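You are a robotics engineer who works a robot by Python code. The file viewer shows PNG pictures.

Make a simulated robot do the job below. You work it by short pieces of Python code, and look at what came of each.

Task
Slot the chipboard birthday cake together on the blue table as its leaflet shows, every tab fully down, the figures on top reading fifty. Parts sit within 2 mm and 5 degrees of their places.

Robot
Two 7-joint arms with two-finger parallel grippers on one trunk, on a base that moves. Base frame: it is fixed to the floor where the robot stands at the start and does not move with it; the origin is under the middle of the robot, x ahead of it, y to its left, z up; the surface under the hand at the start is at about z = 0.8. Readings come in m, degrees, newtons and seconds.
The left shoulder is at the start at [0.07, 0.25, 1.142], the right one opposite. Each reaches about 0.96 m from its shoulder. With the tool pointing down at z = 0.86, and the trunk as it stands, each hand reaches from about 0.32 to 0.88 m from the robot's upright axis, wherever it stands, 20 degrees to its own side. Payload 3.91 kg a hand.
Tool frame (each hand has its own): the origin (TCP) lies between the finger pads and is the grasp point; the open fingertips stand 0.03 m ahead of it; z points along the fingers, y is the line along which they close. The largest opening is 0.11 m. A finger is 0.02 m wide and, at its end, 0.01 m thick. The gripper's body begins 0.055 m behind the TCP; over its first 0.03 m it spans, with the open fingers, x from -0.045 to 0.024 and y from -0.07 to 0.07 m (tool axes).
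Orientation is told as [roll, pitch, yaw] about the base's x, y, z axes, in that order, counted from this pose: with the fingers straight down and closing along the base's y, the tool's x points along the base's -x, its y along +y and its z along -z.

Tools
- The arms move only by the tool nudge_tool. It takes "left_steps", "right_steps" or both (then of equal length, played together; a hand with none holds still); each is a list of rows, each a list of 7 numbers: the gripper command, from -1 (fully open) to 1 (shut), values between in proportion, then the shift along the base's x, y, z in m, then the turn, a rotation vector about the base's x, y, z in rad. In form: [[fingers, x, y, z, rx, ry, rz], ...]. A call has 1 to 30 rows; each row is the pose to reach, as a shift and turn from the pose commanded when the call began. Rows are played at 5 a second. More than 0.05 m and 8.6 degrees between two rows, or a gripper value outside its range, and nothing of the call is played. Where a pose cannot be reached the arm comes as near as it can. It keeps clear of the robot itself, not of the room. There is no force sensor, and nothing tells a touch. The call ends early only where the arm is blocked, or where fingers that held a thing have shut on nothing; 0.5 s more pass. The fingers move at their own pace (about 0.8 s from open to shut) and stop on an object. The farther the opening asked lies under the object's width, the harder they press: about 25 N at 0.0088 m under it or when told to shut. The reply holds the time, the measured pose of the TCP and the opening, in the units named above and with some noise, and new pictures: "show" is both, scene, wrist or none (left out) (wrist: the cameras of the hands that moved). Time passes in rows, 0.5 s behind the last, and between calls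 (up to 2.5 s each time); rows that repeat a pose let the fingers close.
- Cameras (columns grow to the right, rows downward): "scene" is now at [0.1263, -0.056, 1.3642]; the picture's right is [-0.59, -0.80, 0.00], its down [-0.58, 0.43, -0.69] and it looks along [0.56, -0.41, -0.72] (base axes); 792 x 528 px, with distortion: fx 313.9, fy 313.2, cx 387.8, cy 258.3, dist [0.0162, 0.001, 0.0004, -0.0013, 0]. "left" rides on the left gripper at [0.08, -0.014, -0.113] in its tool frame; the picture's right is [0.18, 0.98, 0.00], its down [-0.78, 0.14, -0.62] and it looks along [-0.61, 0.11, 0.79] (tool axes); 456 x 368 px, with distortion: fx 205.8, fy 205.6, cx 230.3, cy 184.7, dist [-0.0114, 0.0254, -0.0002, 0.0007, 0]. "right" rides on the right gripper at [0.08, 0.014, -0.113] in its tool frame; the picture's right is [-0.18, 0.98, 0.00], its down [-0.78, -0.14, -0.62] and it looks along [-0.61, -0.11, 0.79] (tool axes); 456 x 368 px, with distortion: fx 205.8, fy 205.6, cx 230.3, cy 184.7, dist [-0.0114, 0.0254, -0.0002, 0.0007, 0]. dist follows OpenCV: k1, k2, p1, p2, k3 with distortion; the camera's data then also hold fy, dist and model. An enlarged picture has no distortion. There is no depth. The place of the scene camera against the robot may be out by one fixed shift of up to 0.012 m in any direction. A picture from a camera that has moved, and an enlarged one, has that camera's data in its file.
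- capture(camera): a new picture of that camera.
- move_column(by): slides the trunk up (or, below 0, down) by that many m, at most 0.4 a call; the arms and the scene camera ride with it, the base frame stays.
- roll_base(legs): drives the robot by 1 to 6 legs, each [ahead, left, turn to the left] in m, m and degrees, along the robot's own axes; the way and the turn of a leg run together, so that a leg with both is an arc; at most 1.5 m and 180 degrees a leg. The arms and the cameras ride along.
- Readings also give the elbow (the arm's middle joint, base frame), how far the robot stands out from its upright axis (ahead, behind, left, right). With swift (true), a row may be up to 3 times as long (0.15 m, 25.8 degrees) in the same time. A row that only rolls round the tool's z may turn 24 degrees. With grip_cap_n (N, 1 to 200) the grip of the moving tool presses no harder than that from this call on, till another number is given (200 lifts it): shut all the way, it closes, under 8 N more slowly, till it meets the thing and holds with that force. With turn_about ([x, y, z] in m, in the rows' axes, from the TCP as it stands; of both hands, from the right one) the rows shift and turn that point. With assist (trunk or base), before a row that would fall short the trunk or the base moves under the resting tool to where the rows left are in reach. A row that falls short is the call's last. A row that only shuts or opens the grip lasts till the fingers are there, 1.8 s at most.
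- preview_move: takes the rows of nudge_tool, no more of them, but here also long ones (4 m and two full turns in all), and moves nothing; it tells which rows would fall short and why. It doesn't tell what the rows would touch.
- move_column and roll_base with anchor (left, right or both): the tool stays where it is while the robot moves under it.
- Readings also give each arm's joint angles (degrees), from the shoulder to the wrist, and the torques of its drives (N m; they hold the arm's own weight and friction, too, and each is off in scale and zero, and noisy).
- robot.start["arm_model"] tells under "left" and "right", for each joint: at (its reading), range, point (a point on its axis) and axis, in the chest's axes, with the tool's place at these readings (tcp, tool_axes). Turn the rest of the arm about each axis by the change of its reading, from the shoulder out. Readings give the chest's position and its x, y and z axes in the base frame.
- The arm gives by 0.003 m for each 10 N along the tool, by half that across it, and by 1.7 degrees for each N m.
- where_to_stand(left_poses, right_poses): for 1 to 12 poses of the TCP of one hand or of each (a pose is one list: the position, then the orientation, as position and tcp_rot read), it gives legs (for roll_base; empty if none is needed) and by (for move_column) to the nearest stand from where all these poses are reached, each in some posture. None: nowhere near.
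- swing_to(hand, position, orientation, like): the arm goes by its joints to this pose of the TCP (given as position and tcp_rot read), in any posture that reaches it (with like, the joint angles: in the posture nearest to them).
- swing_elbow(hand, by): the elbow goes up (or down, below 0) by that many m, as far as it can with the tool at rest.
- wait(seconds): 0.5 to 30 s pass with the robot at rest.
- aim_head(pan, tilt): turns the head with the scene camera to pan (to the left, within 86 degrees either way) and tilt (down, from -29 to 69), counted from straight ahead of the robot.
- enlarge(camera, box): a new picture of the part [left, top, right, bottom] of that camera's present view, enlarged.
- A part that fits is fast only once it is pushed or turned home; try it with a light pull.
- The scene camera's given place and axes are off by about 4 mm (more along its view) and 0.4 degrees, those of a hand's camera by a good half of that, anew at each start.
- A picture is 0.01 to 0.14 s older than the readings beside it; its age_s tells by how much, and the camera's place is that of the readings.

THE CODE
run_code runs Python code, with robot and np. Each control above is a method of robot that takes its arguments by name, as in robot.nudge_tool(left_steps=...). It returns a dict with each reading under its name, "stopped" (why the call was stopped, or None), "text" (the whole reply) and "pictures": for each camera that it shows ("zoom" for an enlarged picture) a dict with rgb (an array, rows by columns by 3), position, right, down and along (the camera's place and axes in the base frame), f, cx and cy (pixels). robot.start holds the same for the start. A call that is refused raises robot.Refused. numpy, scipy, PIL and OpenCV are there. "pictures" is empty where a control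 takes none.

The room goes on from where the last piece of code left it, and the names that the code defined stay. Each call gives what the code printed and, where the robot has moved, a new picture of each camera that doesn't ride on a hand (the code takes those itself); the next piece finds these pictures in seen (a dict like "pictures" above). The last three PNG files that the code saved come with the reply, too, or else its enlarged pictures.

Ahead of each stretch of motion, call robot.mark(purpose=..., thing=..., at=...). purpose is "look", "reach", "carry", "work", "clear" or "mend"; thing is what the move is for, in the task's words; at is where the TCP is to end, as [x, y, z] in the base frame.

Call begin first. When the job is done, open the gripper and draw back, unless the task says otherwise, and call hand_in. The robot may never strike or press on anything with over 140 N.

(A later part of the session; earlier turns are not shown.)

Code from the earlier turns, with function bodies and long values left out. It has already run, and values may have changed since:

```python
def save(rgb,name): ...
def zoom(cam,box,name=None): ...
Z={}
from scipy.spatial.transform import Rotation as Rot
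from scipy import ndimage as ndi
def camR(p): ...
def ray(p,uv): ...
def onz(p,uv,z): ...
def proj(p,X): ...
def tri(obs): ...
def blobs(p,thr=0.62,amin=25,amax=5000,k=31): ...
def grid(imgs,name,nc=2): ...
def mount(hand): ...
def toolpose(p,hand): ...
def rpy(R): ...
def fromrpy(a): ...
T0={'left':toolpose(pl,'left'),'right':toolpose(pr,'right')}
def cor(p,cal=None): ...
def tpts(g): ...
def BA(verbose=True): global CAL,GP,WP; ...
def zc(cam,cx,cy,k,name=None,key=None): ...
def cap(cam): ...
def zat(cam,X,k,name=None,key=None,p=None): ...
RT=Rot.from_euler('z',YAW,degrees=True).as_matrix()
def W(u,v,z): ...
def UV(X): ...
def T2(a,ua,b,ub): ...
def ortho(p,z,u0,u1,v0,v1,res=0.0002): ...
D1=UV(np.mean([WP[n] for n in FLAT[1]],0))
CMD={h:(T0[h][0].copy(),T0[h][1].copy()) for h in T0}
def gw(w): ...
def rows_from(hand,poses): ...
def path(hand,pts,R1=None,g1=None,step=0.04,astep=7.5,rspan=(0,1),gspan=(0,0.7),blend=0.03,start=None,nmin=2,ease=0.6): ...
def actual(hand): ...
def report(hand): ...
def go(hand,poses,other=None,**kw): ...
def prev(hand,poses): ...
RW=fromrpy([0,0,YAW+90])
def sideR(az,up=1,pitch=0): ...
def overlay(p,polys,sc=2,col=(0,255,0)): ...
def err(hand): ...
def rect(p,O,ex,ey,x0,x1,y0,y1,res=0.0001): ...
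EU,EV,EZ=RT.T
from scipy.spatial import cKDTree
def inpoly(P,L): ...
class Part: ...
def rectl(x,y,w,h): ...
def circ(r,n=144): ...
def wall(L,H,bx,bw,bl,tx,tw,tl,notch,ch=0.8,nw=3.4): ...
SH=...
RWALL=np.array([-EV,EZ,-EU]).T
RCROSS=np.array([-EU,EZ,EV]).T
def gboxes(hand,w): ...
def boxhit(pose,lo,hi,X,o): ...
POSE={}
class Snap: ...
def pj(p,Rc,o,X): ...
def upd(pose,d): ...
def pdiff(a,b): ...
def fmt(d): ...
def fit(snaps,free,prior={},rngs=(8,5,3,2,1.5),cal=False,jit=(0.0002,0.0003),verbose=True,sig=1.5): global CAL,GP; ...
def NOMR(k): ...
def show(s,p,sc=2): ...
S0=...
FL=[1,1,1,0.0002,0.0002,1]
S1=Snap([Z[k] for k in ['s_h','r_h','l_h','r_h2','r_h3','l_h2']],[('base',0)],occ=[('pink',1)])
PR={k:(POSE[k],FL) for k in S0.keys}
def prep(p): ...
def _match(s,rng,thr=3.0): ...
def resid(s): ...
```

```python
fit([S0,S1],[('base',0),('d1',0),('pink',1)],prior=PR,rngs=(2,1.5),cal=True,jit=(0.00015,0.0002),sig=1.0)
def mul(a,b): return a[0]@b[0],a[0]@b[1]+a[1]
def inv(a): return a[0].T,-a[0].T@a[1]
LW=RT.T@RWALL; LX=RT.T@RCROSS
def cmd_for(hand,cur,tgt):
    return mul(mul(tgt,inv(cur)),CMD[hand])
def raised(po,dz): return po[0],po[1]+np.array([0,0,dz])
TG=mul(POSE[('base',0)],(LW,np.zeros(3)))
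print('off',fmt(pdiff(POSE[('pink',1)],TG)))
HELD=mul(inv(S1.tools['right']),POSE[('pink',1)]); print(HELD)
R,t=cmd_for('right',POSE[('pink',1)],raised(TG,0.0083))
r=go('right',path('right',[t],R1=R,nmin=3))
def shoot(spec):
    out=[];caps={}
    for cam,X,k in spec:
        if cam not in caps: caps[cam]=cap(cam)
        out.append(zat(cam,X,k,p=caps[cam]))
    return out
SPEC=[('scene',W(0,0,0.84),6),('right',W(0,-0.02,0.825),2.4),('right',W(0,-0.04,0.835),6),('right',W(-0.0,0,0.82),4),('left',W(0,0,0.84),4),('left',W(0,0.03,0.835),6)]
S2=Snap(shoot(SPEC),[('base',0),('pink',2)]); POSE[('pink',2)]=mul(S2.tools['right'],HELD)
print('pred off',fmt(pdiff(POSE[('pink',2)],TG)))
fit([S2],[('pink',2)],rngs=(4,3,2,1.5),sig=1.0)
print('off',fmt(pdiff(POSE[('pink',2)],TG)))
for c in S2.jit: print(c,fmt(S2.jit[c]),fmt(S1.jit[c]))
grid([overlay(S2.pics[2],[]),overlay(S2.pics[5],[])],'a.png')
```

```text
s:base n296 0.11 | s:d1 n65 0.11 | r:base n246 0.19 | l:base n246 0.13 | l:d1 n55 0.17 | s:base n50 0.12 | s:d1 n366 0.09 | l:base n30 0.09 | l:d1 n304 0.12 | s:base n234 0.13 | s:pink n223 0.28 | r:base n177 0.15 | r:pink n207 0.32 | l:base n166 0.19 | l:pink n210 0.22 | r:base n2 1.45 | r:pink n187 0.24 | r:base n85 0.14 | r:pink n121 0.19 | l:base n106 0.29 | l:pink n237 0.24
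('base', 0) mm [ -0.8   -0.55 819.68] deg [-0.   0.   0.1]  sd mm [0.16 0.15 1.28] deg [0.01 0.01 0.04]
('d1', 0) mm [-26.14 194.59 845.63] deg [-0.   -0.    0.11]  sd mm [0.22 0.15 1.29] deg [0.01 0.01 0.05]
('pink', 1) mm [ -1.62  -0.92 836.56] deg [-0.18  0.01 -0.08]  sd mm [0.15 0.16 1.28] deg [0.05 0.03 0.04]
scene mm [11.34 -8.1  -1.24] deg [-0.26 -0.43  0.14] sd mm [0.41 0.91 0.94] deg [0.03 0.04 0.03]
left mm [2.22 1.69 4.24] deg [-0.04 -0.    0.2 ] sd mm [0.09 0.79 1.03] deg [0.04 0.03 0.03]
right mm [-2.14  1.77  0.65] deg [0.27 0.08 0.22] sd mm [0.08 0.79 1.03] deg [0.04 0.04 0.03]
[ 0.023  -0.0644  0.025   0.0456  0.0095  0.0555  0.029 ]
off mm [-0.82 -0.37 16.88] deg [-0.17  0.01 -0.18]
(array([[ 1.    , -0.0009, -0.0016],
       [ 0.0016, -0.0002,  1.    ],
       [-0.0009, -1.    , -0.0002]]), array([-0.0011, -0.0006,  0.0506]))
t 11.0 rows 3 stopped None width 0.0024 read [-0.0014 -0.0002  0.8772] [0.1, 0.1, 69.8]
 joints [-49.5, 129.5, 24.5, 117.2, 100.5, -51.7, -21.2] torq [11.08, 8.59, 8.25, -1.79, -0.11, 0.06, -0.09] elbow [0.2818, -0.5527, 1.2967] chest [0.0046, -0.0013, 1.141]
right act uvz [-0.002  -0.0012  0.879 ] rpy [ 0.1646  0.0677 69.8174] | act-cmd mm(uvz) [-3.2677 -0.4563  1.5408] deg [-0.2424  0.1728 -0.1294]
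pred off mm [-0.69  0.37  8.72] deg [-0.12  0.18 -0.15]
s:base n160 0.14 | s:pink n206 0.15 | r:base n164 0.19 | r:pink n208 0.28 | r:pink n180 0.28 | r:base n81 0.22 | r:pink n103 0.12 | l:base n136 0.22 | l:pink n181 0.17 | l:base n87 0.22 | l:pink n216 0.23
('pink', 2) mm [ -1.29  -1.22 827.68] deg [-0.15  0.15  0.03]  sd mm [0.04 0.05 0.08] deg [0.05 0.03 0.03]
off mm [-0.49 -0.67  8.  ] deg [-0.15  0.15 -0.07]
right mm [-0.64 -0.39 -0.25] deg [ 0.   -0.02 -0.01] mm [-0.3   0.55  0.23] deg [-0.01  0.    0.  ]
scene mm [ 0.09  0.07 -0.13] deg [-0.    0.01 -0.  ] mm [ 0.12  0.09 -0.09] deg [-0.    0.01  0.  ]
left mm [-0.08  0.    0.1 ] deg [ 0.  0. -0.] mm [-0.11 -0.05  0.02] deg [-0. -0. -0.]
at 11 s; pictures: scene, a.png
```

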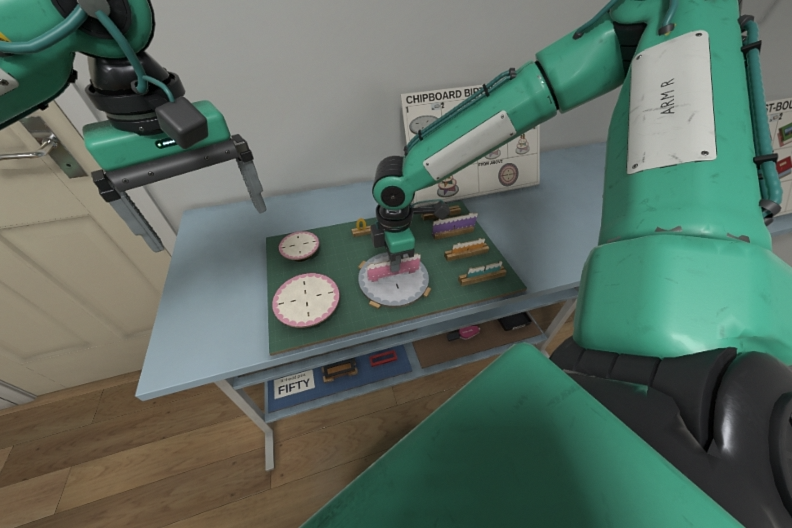

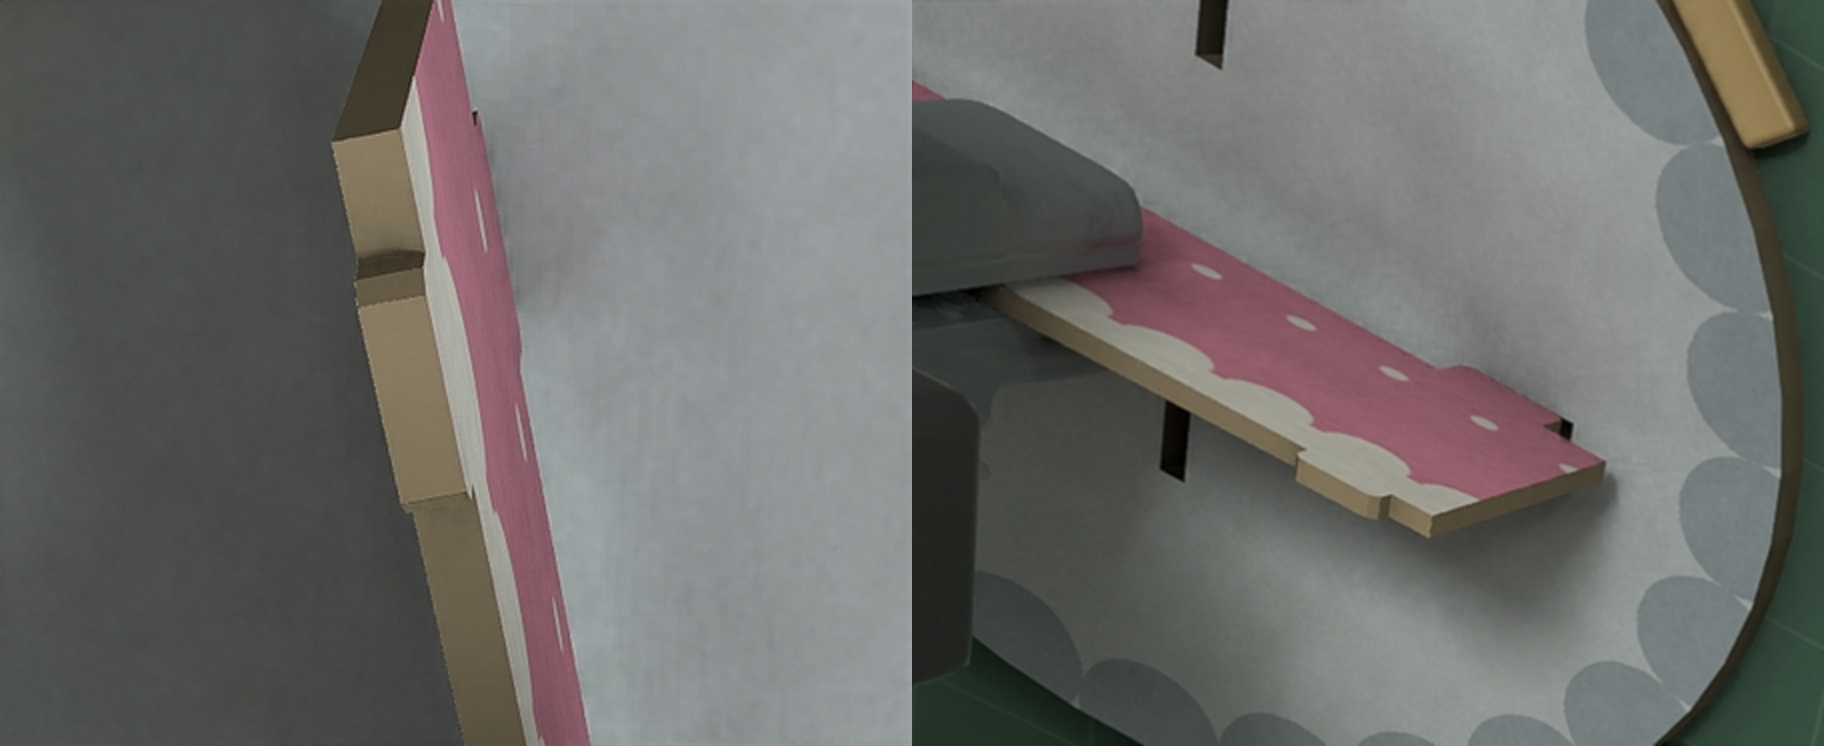

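```python
CNT=[10]
def meas(name,hand,refs,spec,TG,held,occ=(),rngs=(6,4,3,2,1.5),verbose=False,freerefs=(),prior={},jit=(0.0006,0.001),init=None):
    CNT[0]+=1; k=(name,CNT[0])
    S=Snap(shoot(spec),list(refs)+[k],occ=occ); POSE[k]=mul(S.tools[hand],held) if init is None else init
    p0=POSE[k]
    fit([S],[k]+list(freerefs),prior=prior,rngs=rngs,sig=1.0,jit=jit,verbose=verbose)
    print('pred',fmt(pdiff(p0,TG)),'\nOFF ',fmt(pdiff(POSE[k],TG)))
    return S,k
def shift(hand,d,rot=(0,0,0),about=None):
    R,t=CMD[hand]; Q=Rot.from_rotvec(RT@np.radians(rot)).as_matrix(); about=t if about is None else about
    return Q@R,about+Q@(t-about)+RT@np.array(d)/1000
R,t=shift('right',[0.55,0.7,-0.5])
r=go('right',[(R,t,1.0)])
S,k=meas('pink','right',[('base',0)],SPEC,TG,HELD,verbose=True)
```

```text
t 11.4 rows 1 stopped None width 0.0024 read [ 0.0009 -0.0008  0.8788] [0.1, 0.1, 69.8]
 joints [-49.7, 129.6, 24.6, 117.0, 100.6, -51.7, -21.2] torq [10.88, 8.06, 8.63, -2.3, 0.02, 0.05, -0.11] elbow [0.2819, -0.5536, 1.2981] chest [0.0046, -0.0013, 1.141]
right act uvz [ 0.0001 -0.0011  0.8781] rpy [ 0.1351  0.1018 69.7512] | act-cmd mm(uvz) [-1.7115 -1.052   1.2005] deg [-0.2764  0.1434 -0.1956]
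s:base n156 0.13 | s:pink n207 0.18 | r:base n162 0.19 | r:pink n195 0.36 | r:base n1 0.80 | r:pink n162 0.33 | r:base n77 0.19 | r:pink n106 0.16 | l:base n137 0.15 | l:pink n182 0.12 | l:base n88 0.15 | l:pink n218 0.22
('pink', 11) mm [ -0.81  -0.98 827.02] deg [-0.17  0.15  0.02]  sd mm [0.05 0.06 0.1 ] deg [0.06 0.04 0.05]
pred mm [1.44 0.44 7.88] deg [-0.15  0.15 -0.21] 
OFF  mm [-0.01 -0.43  7.34] deg [-0.17  0.15 -0.09]
at 11 s; pictures: scene, 112_zoom.png, 114_zoom.png, 115_zoom.png
```

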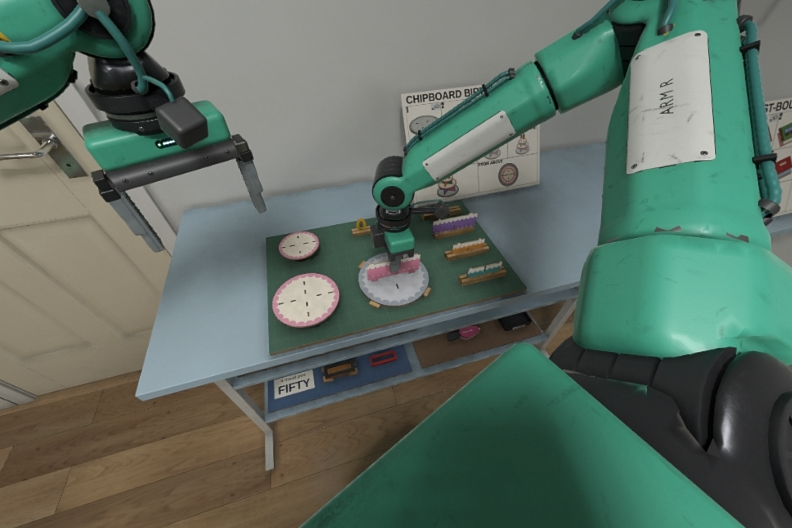

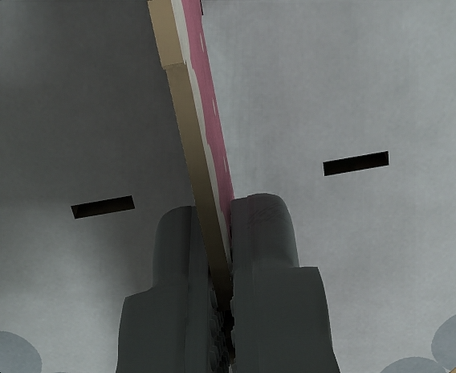

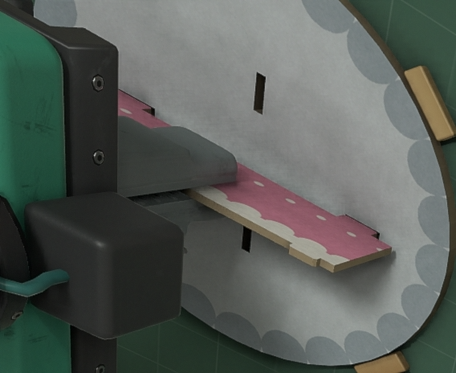

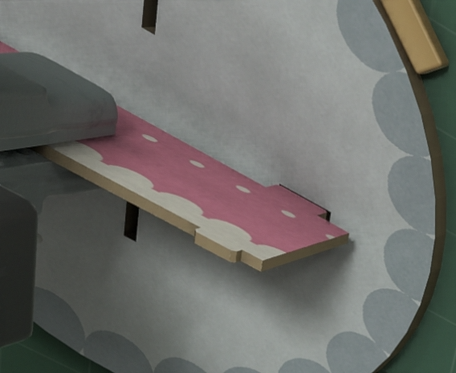

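```python
def meas(name,hand,refs,spec,TG,init,occ=(),rngs=(6,4,3,2,1.5),verbose=False,freerefs=(),prior={},jit=(0.0009,0.001),pre=True):
    CNT[0]+=1; k=(name,CNT[0]); POSE[k]=init
    S=Snap(shoot(spec),list(refs),occ=list(occ)+[k])
    if pre: fit([S],[],rngs=(10,6,3,2),sig=1.0,jit=jit,verbose=False)
    S.keys.append(k); S.occ=list(occ)
    fit([S],[k]+list(freerefs),prior=prior,rngs=rngs,sig=1.0,jit=jit,verbose=verbose)
    print('pred',fmt(pdiff(init,TG)),'\nOFF ',fmt(pdiff(POSE[k],TG)))
    if verbose:
        for c in S.jit: print('  jit',c,fmt(S.jit[c]))
    return S,k
HC=mul(inv(CMD['right']),POSE[k])   # part in the commanded tool frame
robot.mark(purpose='work',thing='pink wall',at=list(map(float,W(0,-0.001,0.870))))
r=go('right',[(*shift('right',[0,0.3,-1.2]),1.0),(*shift('right',[0,0.4,-4.0]),1.0)])
S,k=meas('pink','right',[('base',0)],SPEC,TG,mul(CMD['right'],HC),verbose=True)
grid([S.pics[2]['rgb'],S.pics[5]['rgb']],'a.png')
```

```text
t 12.3 rows 2 stopped None width 0.0024 read [0.001  0.0008 0.8743] [0.2, 0.1, 69.8]
 joints [-50.3, 129.8, 24.6, 116.8, 100.4, -51.3, -21.2] torq [10.97, 7.12, 8.61, -1.9, -0.04, 0.06, -0.23] elbow [0.2828, -0.551, 1.2979] chest [0.0047, -0.0013, 1.141]
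right act uvz [-0.001  -0.0002  0.8739] rpy [ 0.2192  0.0196 69.8258] | act-cmd mm(uvz) [-2.8903 -0.5408  0.9944] deg [-0.1945  0.2275 -0.1208]
s:base n188 0.12 | s:pink n180 0.18 | r:base n155 0.13 | r:pink n187 0.32 | r:base n14 0.11 | r:pink n169 0.33 | r:base n79 0.12 | r:pink n94 0.16 | l:base n152 0.15 | l:pink n175 0.12 | l:base n103 0.16 | l:pink n208 0.21
('pink', 12) mm [ -0.6   -0.78 823.86] deg [-0.14  0.22  0.06]  sd mm [0.04 0.06 0.09] deg [0.06 0.04 0.04]
pred mm [-0.01 -0.03  3.34] deg [-0.17  0.15 -0.09] 
OFF  mm [ 0.2  -0.23  4.18] deg [-0.14  0.22 -0.05]
  jit right mm [-0.59 -0.17 -1.46] deg [ 0.01 -0.   -0.03]
  jit scene mm [ 0.59  0.42 -1.04] deg [0.01 0.01 0.01]
  jit left mm [-0.12 -0.22 -0.5 ] deg [ 0.04 -0.01  0.02]
at 12 s; pictures: scene, a.png
```

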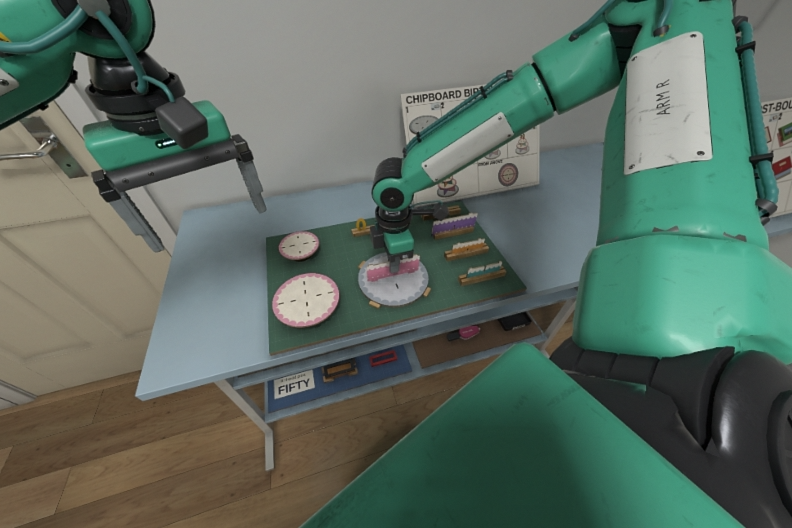

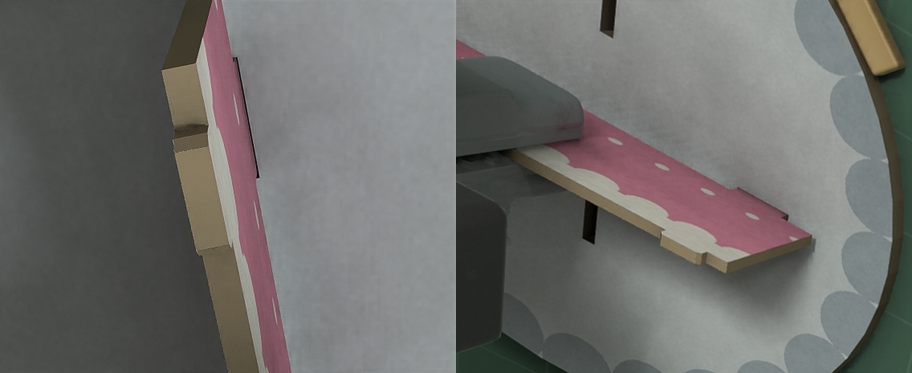

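```python
r=go('right',[(*shift('right',[-0.1,0,-z]),1.0) for z in (2.5,5.5,7.5)])
S,k=meas('pink','right',[('base',0)],SPEC,TG,raised(TG,0.0003),verbose=True)
print('cmd',fmt(pdiff(mul(CMD['right'],HC),TG)))
grid([S.pics[2]['rgb'],S.pics[5]['rgb']],'a.png'); save(S.pics[0]['rgb'],'b.png')
```

```text
t 13.0 rows 3 stopped None width 0.0024 read [-0.0001  0.001   0.8701] [-0.1, 0.1, 69.8]
 joints [-50.9, 130.0, 24.6, 116.7, 99.7, -50.7, -20.6] torq [7.94, 6.15, 5.84, -1.31, -0.06, 0.54, -0.16] elbow [0.2839, -0.5511, 1.2907] chest [0.0037, -0.0009, 1.1422]
right act uvz [-0.0009  0.0006  0.8701] rpy [-0.0171  0.0805 69.8097] | act-cmd mm(uvz) [-2.6473  0.2737  4.6681] deg [-0.2549 -0.0089 -0.1373]
s:base n188 0.13 | s:pink n171 0.19 | r:base n168 0.18 | r:pink n186 0.30 | r:base n17 0.69 | r:pink n149 0.31 | r:base n81 0.10 | r:pink n92 0.17 | l:base n59 0.27 | l:pink n133 0.21 | l:base n43 0.56 | l:pink n130 0.21
('pink', 13) mm [ -0.74  -0.46 819.64] deg [-0.15  0.02  0.05]  sd mm [0.05 0.08 0.11] deg [0.08 0.05 0.05]
pred mm [0.  0.  0.3] deg [0. 0. 0.] 
OFF  mm [ 0.06  0.09 -0.04] deg [-0.15  0.02 -0.05]
  jit right mm [-0.31 -0.8  -1.59] deg [-0.01  0.05 -0.06]
  jit scene mm [0.69 0.18 0.08] deg [ 0.02  0.01 -0.04]
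  jit left mm [-0.09 -0.75 -0.34] deg [ 0.08  0.05 -0.03]
cmd mm [-0.11 -0.03 -4.16] deg [-0.17  0.15 -0.09]
at 13 s; pictures: scene, a.png, b.png
```

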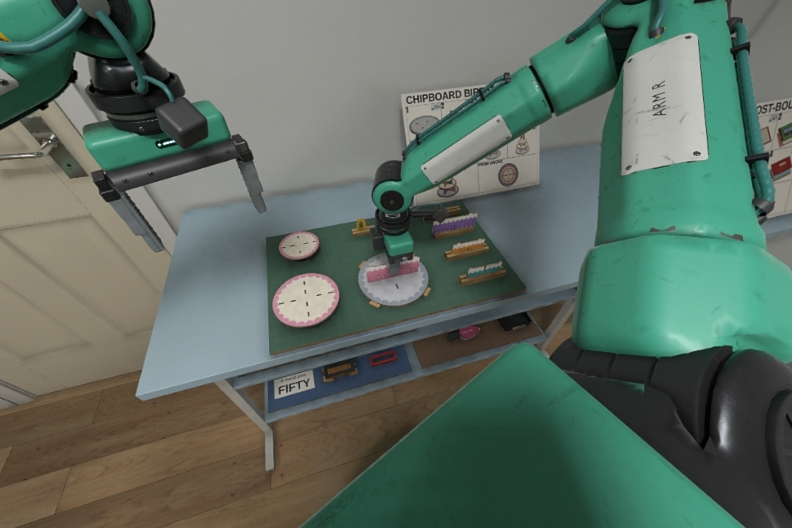

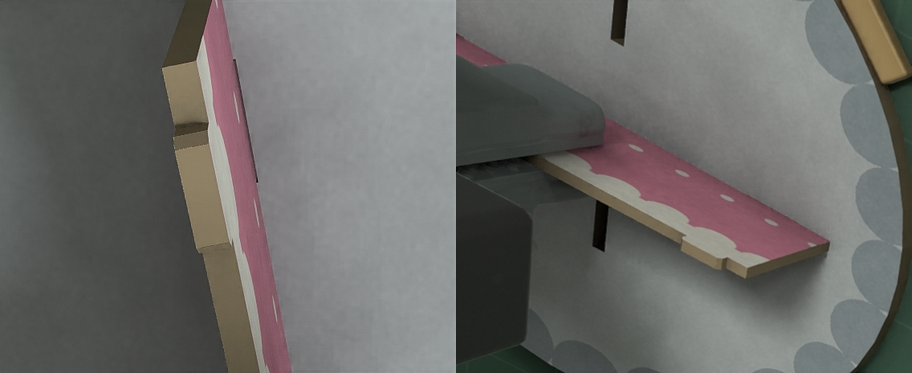

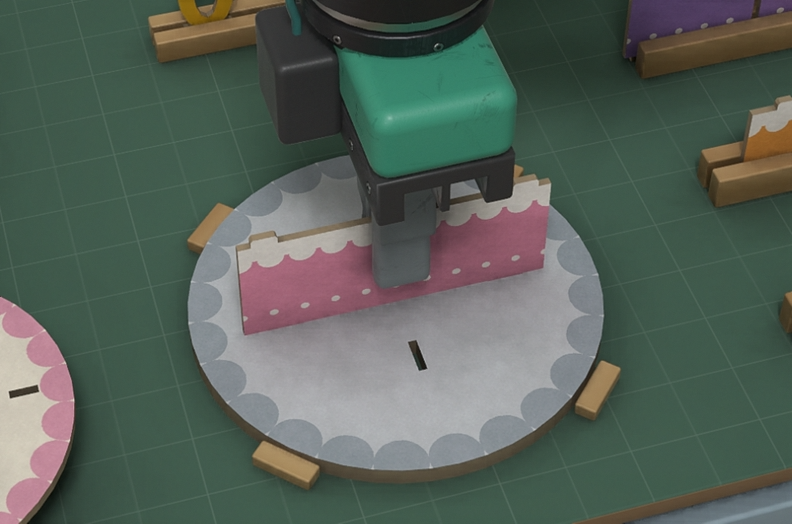

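```python
r=go('right',[(*shift('right',[0,0,z]),1.0) for z in (3.5,5.5)])
POSE[('base',1)]=POSE[('base',0)]
SP2=SPEC+[('scene',W(*D1),6),('left',W(*D1),3)]
S,k=meas('pink','right',[('base',1),('d1',0)],SP2,TG,raised(TG,0.0003),verbose=True,freerefs=[('base',1)])
print('rel',fmt(pdiff(POSE[k],mul(POSE[('base',1)],(LW,np.zeros(3))))))
print('cmd',fmt(pdiff(mul(CMD['right'],HC),TG)))
grid([S.pics[2]['rgb'],S.pics[5]['rgb']],'a.png')
```

```text
t 13.7 rows 2 stopped None width 0.0024 read [0.0002 0.0001 0.8709] [0.1, -0.3, 69.7]
 joints [-50.6, 129.6, 24.6, 116.9, 100.0, -50.7, -21.0] torq [11.64, 7.64, 8.52, -1.77, -0.11, 0.16, -0.05] elbow [0.2813, -0.5528, 1.2943] chest [0.0048, -0.0032, 1.1407]
right act uvz [-0.0009 -0.0007  0.8713] rpy [ 0.1748 -0.3445 69.7946] | act-cmd mm(uvz) [-2.6544 -1.0018  0.4157] deg [ 0.1698  0.1838 -0.1515]
s:base n189 0.12 | s:d1 n66 0.25 | s:pink n189 0.25 | r:base n164 0.13 | r:pink n182 0.30 | r:base n17 0.08 | r:pink n149 0.27 | r:base n79 0.13 | r:pink n90 0.18 | l:base n155 0.13 | l:pink n178 0.17 | l:base n104 0.17 | l:pink n206 0.21 | s:base n44 0.22 | s:d1 n366 0.12 | s:pink n39 0.26 | l:base n31 0.14 | l:d1 n304 0.12 | l:pink n17 0.32
('pink', 14) mm [ -0.47   0.14 819.8 ] deg [ 0.16  0.26 -0.03]  sd mm [0.15 0.1  0.2 ] deg [0.07 0.05 0.05]
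('base', 1) mm [ -0.7    0.07 819.55] deg [0.01 0.05 0.04]  sd mm [0.15 0.07 0.21] deg [0.07 0.06 0.04]
pred mm [0.  0.  0.3] deg [0. 0. 0.] 
OFF  mm [0.33 0.68 0.11] deg [ 0.16  0.26 -0.13]
  jit right mm [-0.48 -0.04  0.15] deg [ 0.03  0.03 -0.  ]
  jit scene mm [ 0.39  0.27 -0.09] deg [ 0.   -0.03  0.05]
  jit left mm [ 0.99  0.21 -0.39] deg [ 0.03  0.03 -0.05]
rel mm [0.22 0.07 0.25] deg [ 0.15  0.21 -0.07]
cmd mm [-0.11 -0.03  1.34] deg [-0.17  0.15 -0.09]
at 14 s; pictures: scene, a.png
```

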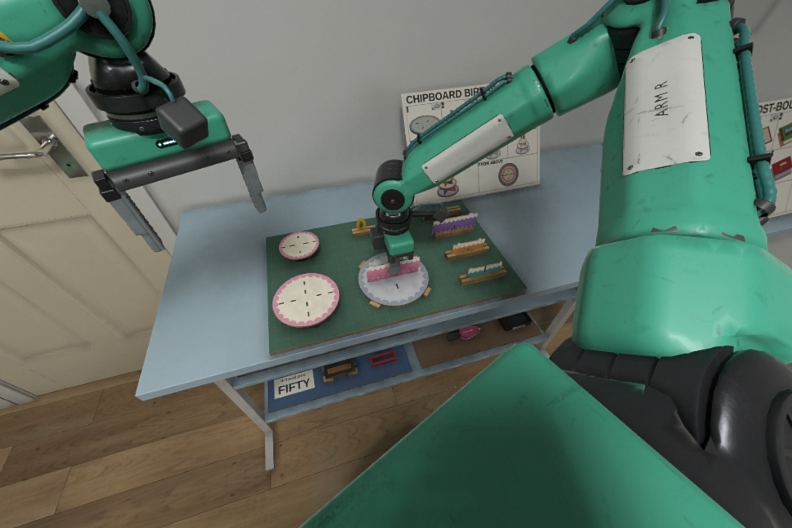

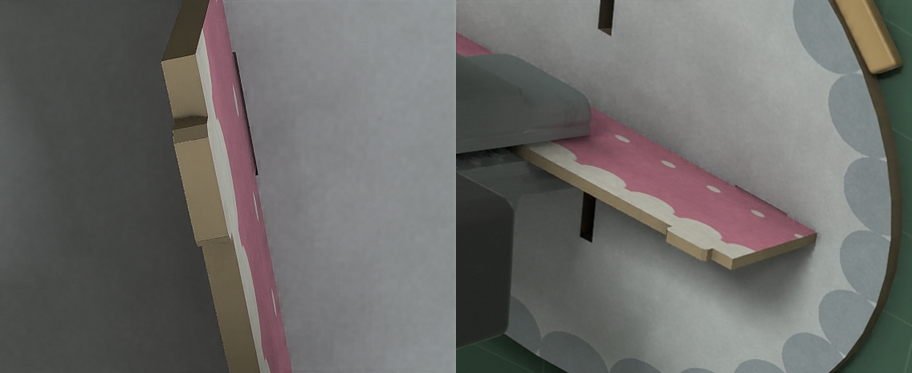

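```python
OFFR=RT@np.array([-0.0025,-0.0005,0.0011])
POSE[('purple',0)]=(RWALL,W(0.1035,-0.195,0.8192))
Sp=Snap([Z['s_big'],Z['r_big']],[('purple',0)],tools=T0,widths={'left':.11,'right':.11})
fit([Sp],[('purple',0)],prior={('purple',0):(POSE[('purple',0)],[.003,.003,.001,.001,.005,.005])},rngs=(4,3,2,1.5))
pu=UV(POSE[('purple',0)][1]+POSE[('purple',0)][0]@[0,0.035,0]); print(pu)
R,t=shift('right',[0,0,-1.8])
c=UV(t)
robot.mark(purpose='clear',thing='pink wall',at=list(map(float,W(c[0],c[1],0.915))))
r=go('right',[(R,t,1.0),(R,t,gw(0.024))])
g=W(pu[0],pu[1]+0.0155,0.870)-OFFR
robot.mark(purpose='reach',thing='purple wall',at=list(map(float,g)))
pp=path('right',[W(c[0],c[1],0.94),g+[0,0,0.07],g+[0,0,0.04]],R1=RW,blend=[0.035,0.03],ease=0.7)
r=go('right',pp)
a=zc('right',228,125,2.4); b=zat('scene',W(0,0,0.84),6); save(b['rgb'],'b.png')
Sp=Snap([a],[('purple',0)]); save(show(Sp,a),'a.png')
```

```text
s:purple n397 0.12 | r:purple n329 0.20
('purple', 0) mm [ 104.5  -195.02  819.03] deg [-0.01  0.08  0.12]  sd mm [0.29 0.2  0.36] deg [0.05 0.13 0.07]
[ 0.1046 -0.195   0.854 ]
t 14.5 rows 2 stopped None width 0.0234 read [-0.0006  0.0007  0.8705] [0.1, -0.3, 69.8]
 joints [-50.7, 129.7, 24.5, 116.9, 99.9, -50.6, -20.9] torq [11.43, 6.85, 8.59, -1.7, 0.04, 0.13, -0.14] elbow [0.2813, -0.5528, 1.2943] chest [0.0047, -0.003, 1.1409]
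right act uvz [-0.002   0.0001  0.8702] rpy [ 0.145  -0.299  69.7719] | act-cmd mm(uvz) [-3.7292 -0.2476  1.059 ] deg [ 0.1244  0.1538 -0.1744]
t 17.3 rows 12 stopped None width 0.0234 read [ 0.1048 -0.1794  0.9096] [0.0, 0.0, 69.8]
 joints [-41.4, 113.4, 19.6, 95.4, 106.5, -65.1, -55.7] torq [9.51, 14.86, 10.17, -2.3, -0.1, 0.11, -0.02] elbow [0.1927, -0.6114, 1.257] chest [0.0046, -0.0036, 1.1409]
right act uvz [ 0.1042 -0.1805  0.9102] rpy [-0.0009 -0.043  69.7876] | act-cmd mm(uvz) [-2.8486 -1.4917  1.2603] deg [ 0.043  -0.0008  0.0185]
at 17 s; pictures: scene, b.png, a.png
```

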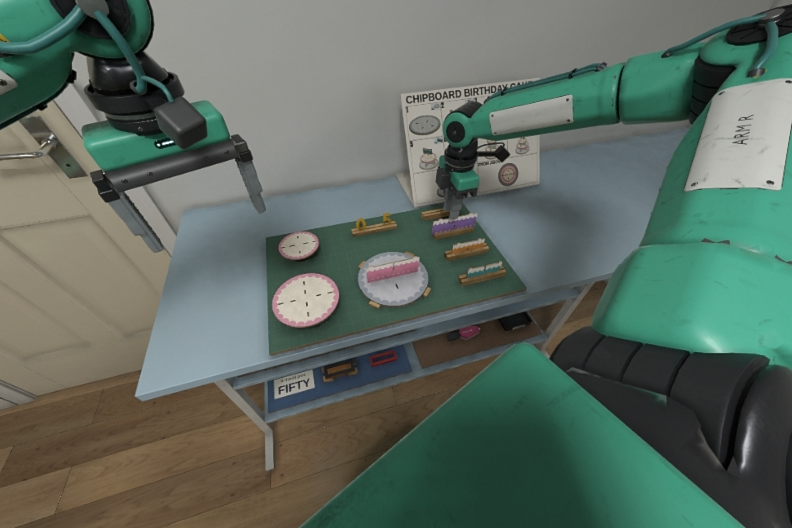

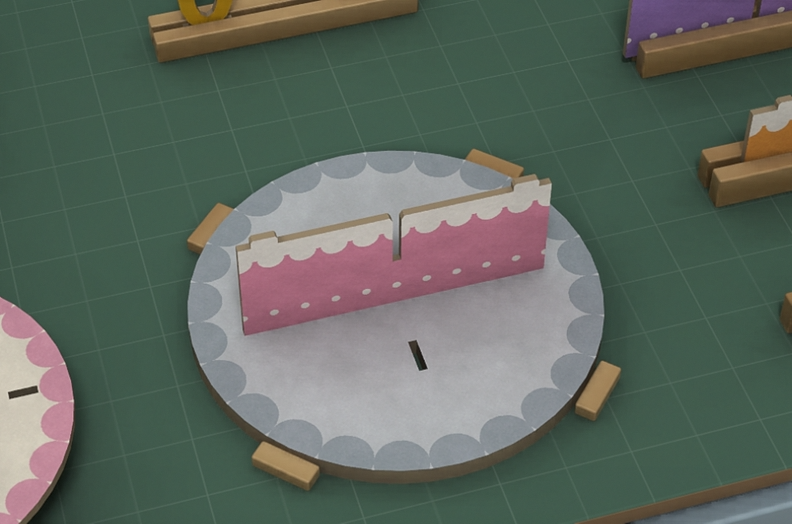

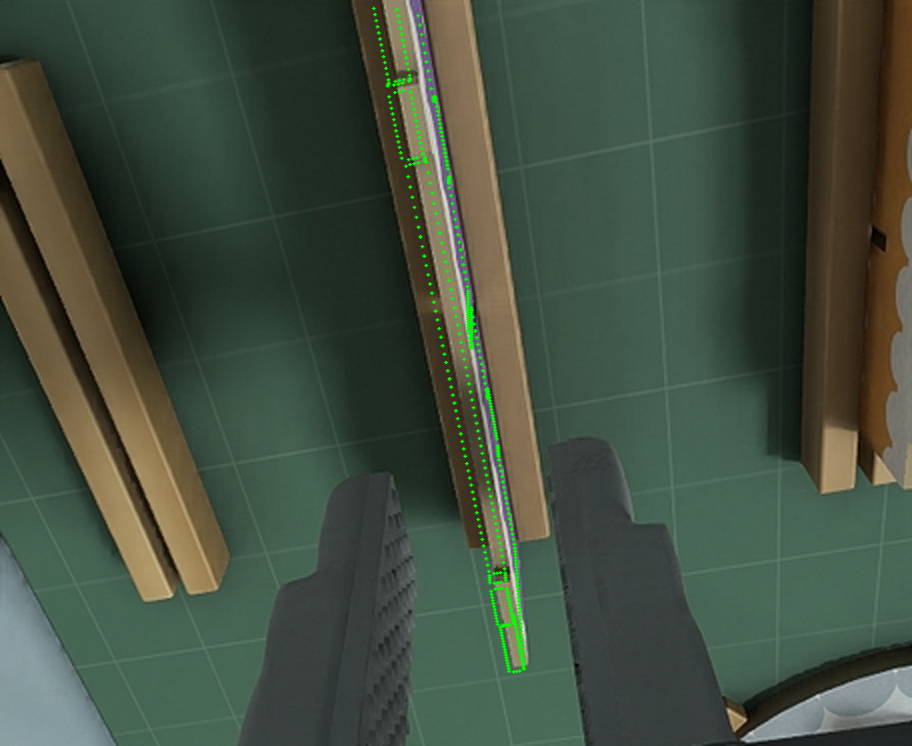

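```python
def in_tool(name,hand,init,pics,sig=[.003,.003,.001,.001,.004,.004],rngs=(10,7,5,3,2,1.5)):
    CNT[0]+=1; k=(name,CNT[0]); POSE[k]=init
    S=Snap(pics,[k]); fit([S],[k],prior={k:(init,sig)},rngs=rngs,jit=(1e-5,1e-5),sig=1.0)
    return S,k
Sp,kk=in_tool('purple','right',upd(POSE[('purple',0)],np.array([-0.0012,0,0,0,0,0])),[a,zc('right',215,60,4)])
d=(POSE[kk][1]+POSE[kk][0]@[0,0.035,0]-Sp.tools['right'][1])@RT; print('wall - tcp',d*1000)
POSE[('pink',0)]=mul(POSE[('base',1)],(LW,np.zeros(3)))
S=Snap(shoot([('scene',W(0,0,0.84),6),('left',W(0,0,0.84),4),('scene',W(*D1),6),('left',W(*D1),3)]),[('base',1),('pink',0),('d1',0)])
fit([S],[('base',1),('pink',0)],prior={('base',1):(POSE[('base',0)],[1,1,1e-4,2e-4,2e-4,1])},rngs=(5,3,2,1.5),jit=(0.0009,0.001),sig=1.0)
print('pink rel',fmt(pdiff(POSE[('pink',0)],mul(POSE[('base',1)],(LW,np.zeros(3))))))
R,t=POSE[('pink',0)]; save(rect(S.pics[0],t+R[:,2]*0.0015,R[:,0],R[:,1],-0.02,0.02,0.015,0.055,0.00005),'a.png')
if abs(d[0])<0.003:
    R,t=shift('right',[d[0]*1000,d[1]*1000+15.5,d[2]*1000+15.5])
    pp=path('right',[t],step=0.02); pp+=[(R,t,1.0)]
    r=go('right',pp)
    HC=(RW.T@RWALL,RW.T@(-0.0155*EV-0.0505*EZ))
    b=zc('right',222,95,2.4,'b.png')
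```

```text
r:purple n293 0.26 | r:purple n224 0.35
('purple', 15) mm [ 103.97 -195.22  818.22] deg [ 0.05 -0.62 -0.1 ]  sd mm [0.05 0.04 0.47] deg [0.05 0.05 0.03]
wall - tcp [ -0.6199 -14.7438 -56.9422]
s:base n214 0.12 | s:pink n282 0.20 | s:d1 n66 0.36 | l:base n215 0.15 | l:pink n367 0.13 | s:base n45 0.25 | s:pink n31 0.44 | s:d1 n366 0.12 | l:base n32 0.24 | l:pink n17 0.60 | l:d1 n304 0.13
('base', 1) mm [ -0.67   0.06 819.64] deg [-0.    0.    0.05]  sd mm [0.12 0.06 0.09] deg [0.01 0.01 0.06]
('pink', 0) mm [ -0.76   0.11 819.58] deg [-0.18  0.09 -0.05]  sd mm [0.15 0.11 0.18] deg [0.08 0.07 0.05]
pink rel mm [-0.09  0.05 -0.06] deg [-0.17  0.09 -0.1 ]
t 18.9 rows 5 stopped None width 0.0023 read [ 0.1038 -0.1782  0.8683] [0.1, 0.0, 69.8]
 joints [-47.6, 114.4, 20.0, 94.6, 105.9, -59.6, -55.3] torq [10.3, 12.39, 8.93, -2.15, -0.03, 0.01, -0.01] elbow [0.2099, -0.6121, 1.2434] chest [0.0046, -0.0036, 1.1409]
right act uvz [ 0.1028 -0.1777  0.8687] rpy [ 0.1174 -0.0843 69.7775] | act-cmd mm(uvz) [-3.673   0.5768  1.2308] deg [0.0843 0.1174 0.0084]
at 19 s; pictures: scene, a.png, b.png
```

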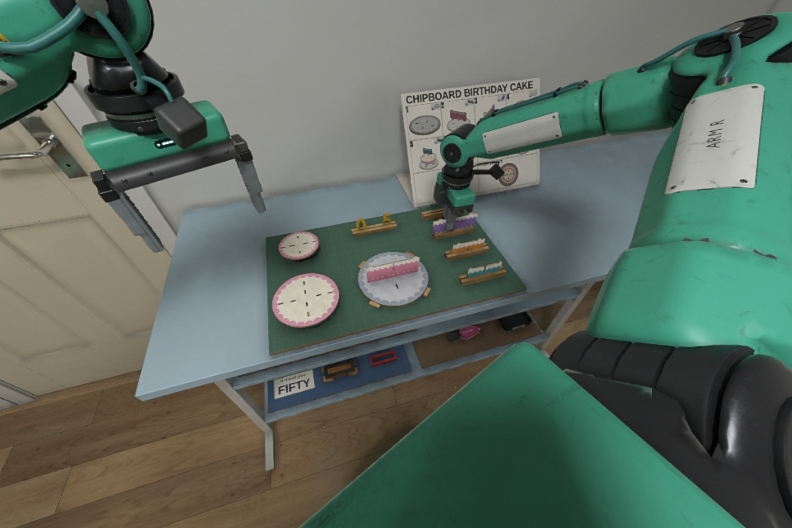

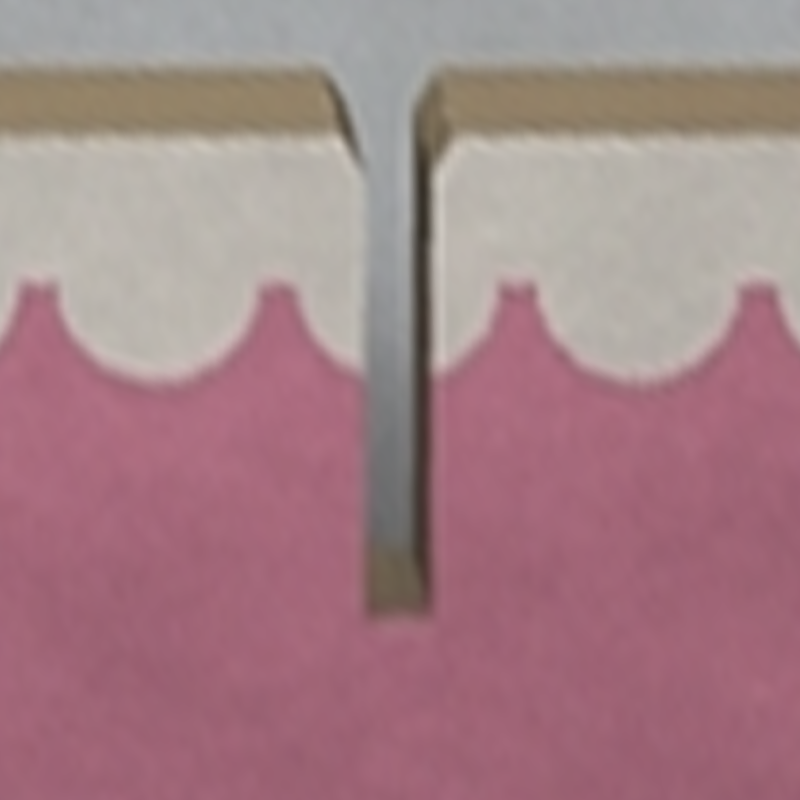

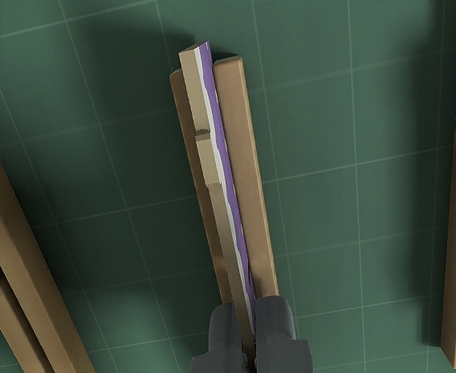

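```python
def wall(L,H,bx,bw,bl,tx,tw,tl,notch,ch=0.8,nw=3.4):
    h=[]
    if notch=='b': h+=[(nw/2,H/2+.15),(nw/2,2),(nw/2+1.2,0)]
    h+=[(bx-bw/2,0),(bx-bw/2,-bl+ch),(bx-bw/2+ch,-bl),(bx+bw/2-ch,-bl),(bx+bw/2,-bl+ch),(bx+bw/2,0),(L/2,0),(L/2,H),(tx+tw/2,H),(tx+tw/2,H+tl-ch),(tx+tw/2-ch,H+tl),(tx-tw/2+ch,H+tl),(tx-tw/2,H+tl-ch),(tx-tw/2,H)]
    if notch=='t': h+=[(nw/2+1.2,H),(nw/2,H-2),(nw/2,H/2-.15)]
    return Part([h+[(-x,y) for x,y in h[::-1]]],-1.5,1.5)
SH['pink']=wall(120,48,44,14,7,50,10,4,'t'); SH['purple']=wall(120,48,29,14,7,41,10,4,'b')
OFFR=RT@np.array([-0.0028,-0.0005,0.0011])
def cmd_to(tgt,hc,off):
    R,t=mul(tgt,inv(hc)); return R,t-off
TG=mul(POSE[('base',1)],(LX,np.zeros(3)))
R,t=cmd_to(raised(TG,0.052),HC,OFFR); print(UV(t),rpy(R))
robot.mark(purpose='carry',thing='purple wall',at=list(map(float,t-[0,0,0.052])))
c=CMD['right'][1]
pp=path('right',[c+[0,0,0.09],t+[0,0,0.035],t],R1=R,rspan=(0.17,0.9),blend=[0.045,0.03],ease=0.75,astep=8.3)
print(len(pp)); prev('right',pp)
r=go('right',pp)
SPEC=[('scene',W(0,0,0.86),6),('right',W(-0.015,0,0.83),2.2),('right',W(-0.03,0,0.88),4),('right',W(-0.015,0,0.85),5),('left',W(0,0,0.86),4),('left',W(-0.02,0,0.86),6)]
S,k=meas('purple','right',[('base',1),('pink',0)],SPEC,TG,raised(TG,0.052),verbose=True,rngs=(10,7,5,3,2,1.5))
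grid([show(S,S.pics[1]),show(S,S.pics[4])],'a.png'); save(show(S,S.pics[0]),'b.png')
```

```text
[0.0176 0.0006 0.921 ] [ -0.0041   0.0017 -20.1782]
26
every row is in reach
t 24.6 rows 26 stopped None width 0.0021 read [0.0152 0.0008 0.9218] [0.3, 0.1, -20.4]
 joints [-41.8, 134.1, 19.5, 115.2, 110.9, -50.9, 61.9] torq [11.56, 8.85, 7.82, -2.91, -0.03, 0.14, -0.09] elbow [0.2713, -0.5349, 1.3379] chest [0.005, -0.0011, 1.143]
right act uvz [0.0152 0.0013 0.9224] rpy [  0.3229   0.0745 -20.3368] | act-cmd mm(uvz) [-2.3777  0.736   1.3728] deg [ 0.327   0.0726 -0.1587]
s:base n202 0.14 | s:pink n250 0.17 | s:purple n241 0.20 | r:base n175 0.26 | r:pink n293 0.21 | r:purple n209 0.40 | r:base n71 0.15 | r:pink n245 0.25 | r:purple n185 0.49 | r:base n69 0.18 | r:pink n166 0.20 | r:purple n169 0.46 | l:base n164 0.10 | l:pink n301 0.14 | l:purple n227 0.26 | l:base n83 0.12 | l:pink n166 0.13 | l:purple n242 0.25
('purple', 16) mm [ -1.2    0.43 873.13] deg [0.21 0.02 0.04]  sd mm [0.05 0.04 0.1 ] deg [0.03 0.05 0.03]
pred mm [ 0.  0. 52.] deg [0. 0. 0.] 
OFF  mm [-0.53  0.37 53.48] deg [ 0.22  0.02 -0.02]
  jit right mm [-1.   -0.26 -0.3 ] deg [-0.1  -0.   -0.04]
  jit scene mm [-0.29  0.45 -0.43] deg [ 0.03  0.04 -0.01]
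  jit left mm [ 0.8   0.01 -0.85] deg [-0.    0.02 -0.02]
at 25 s; pictures: scene, a.png, b.png
```

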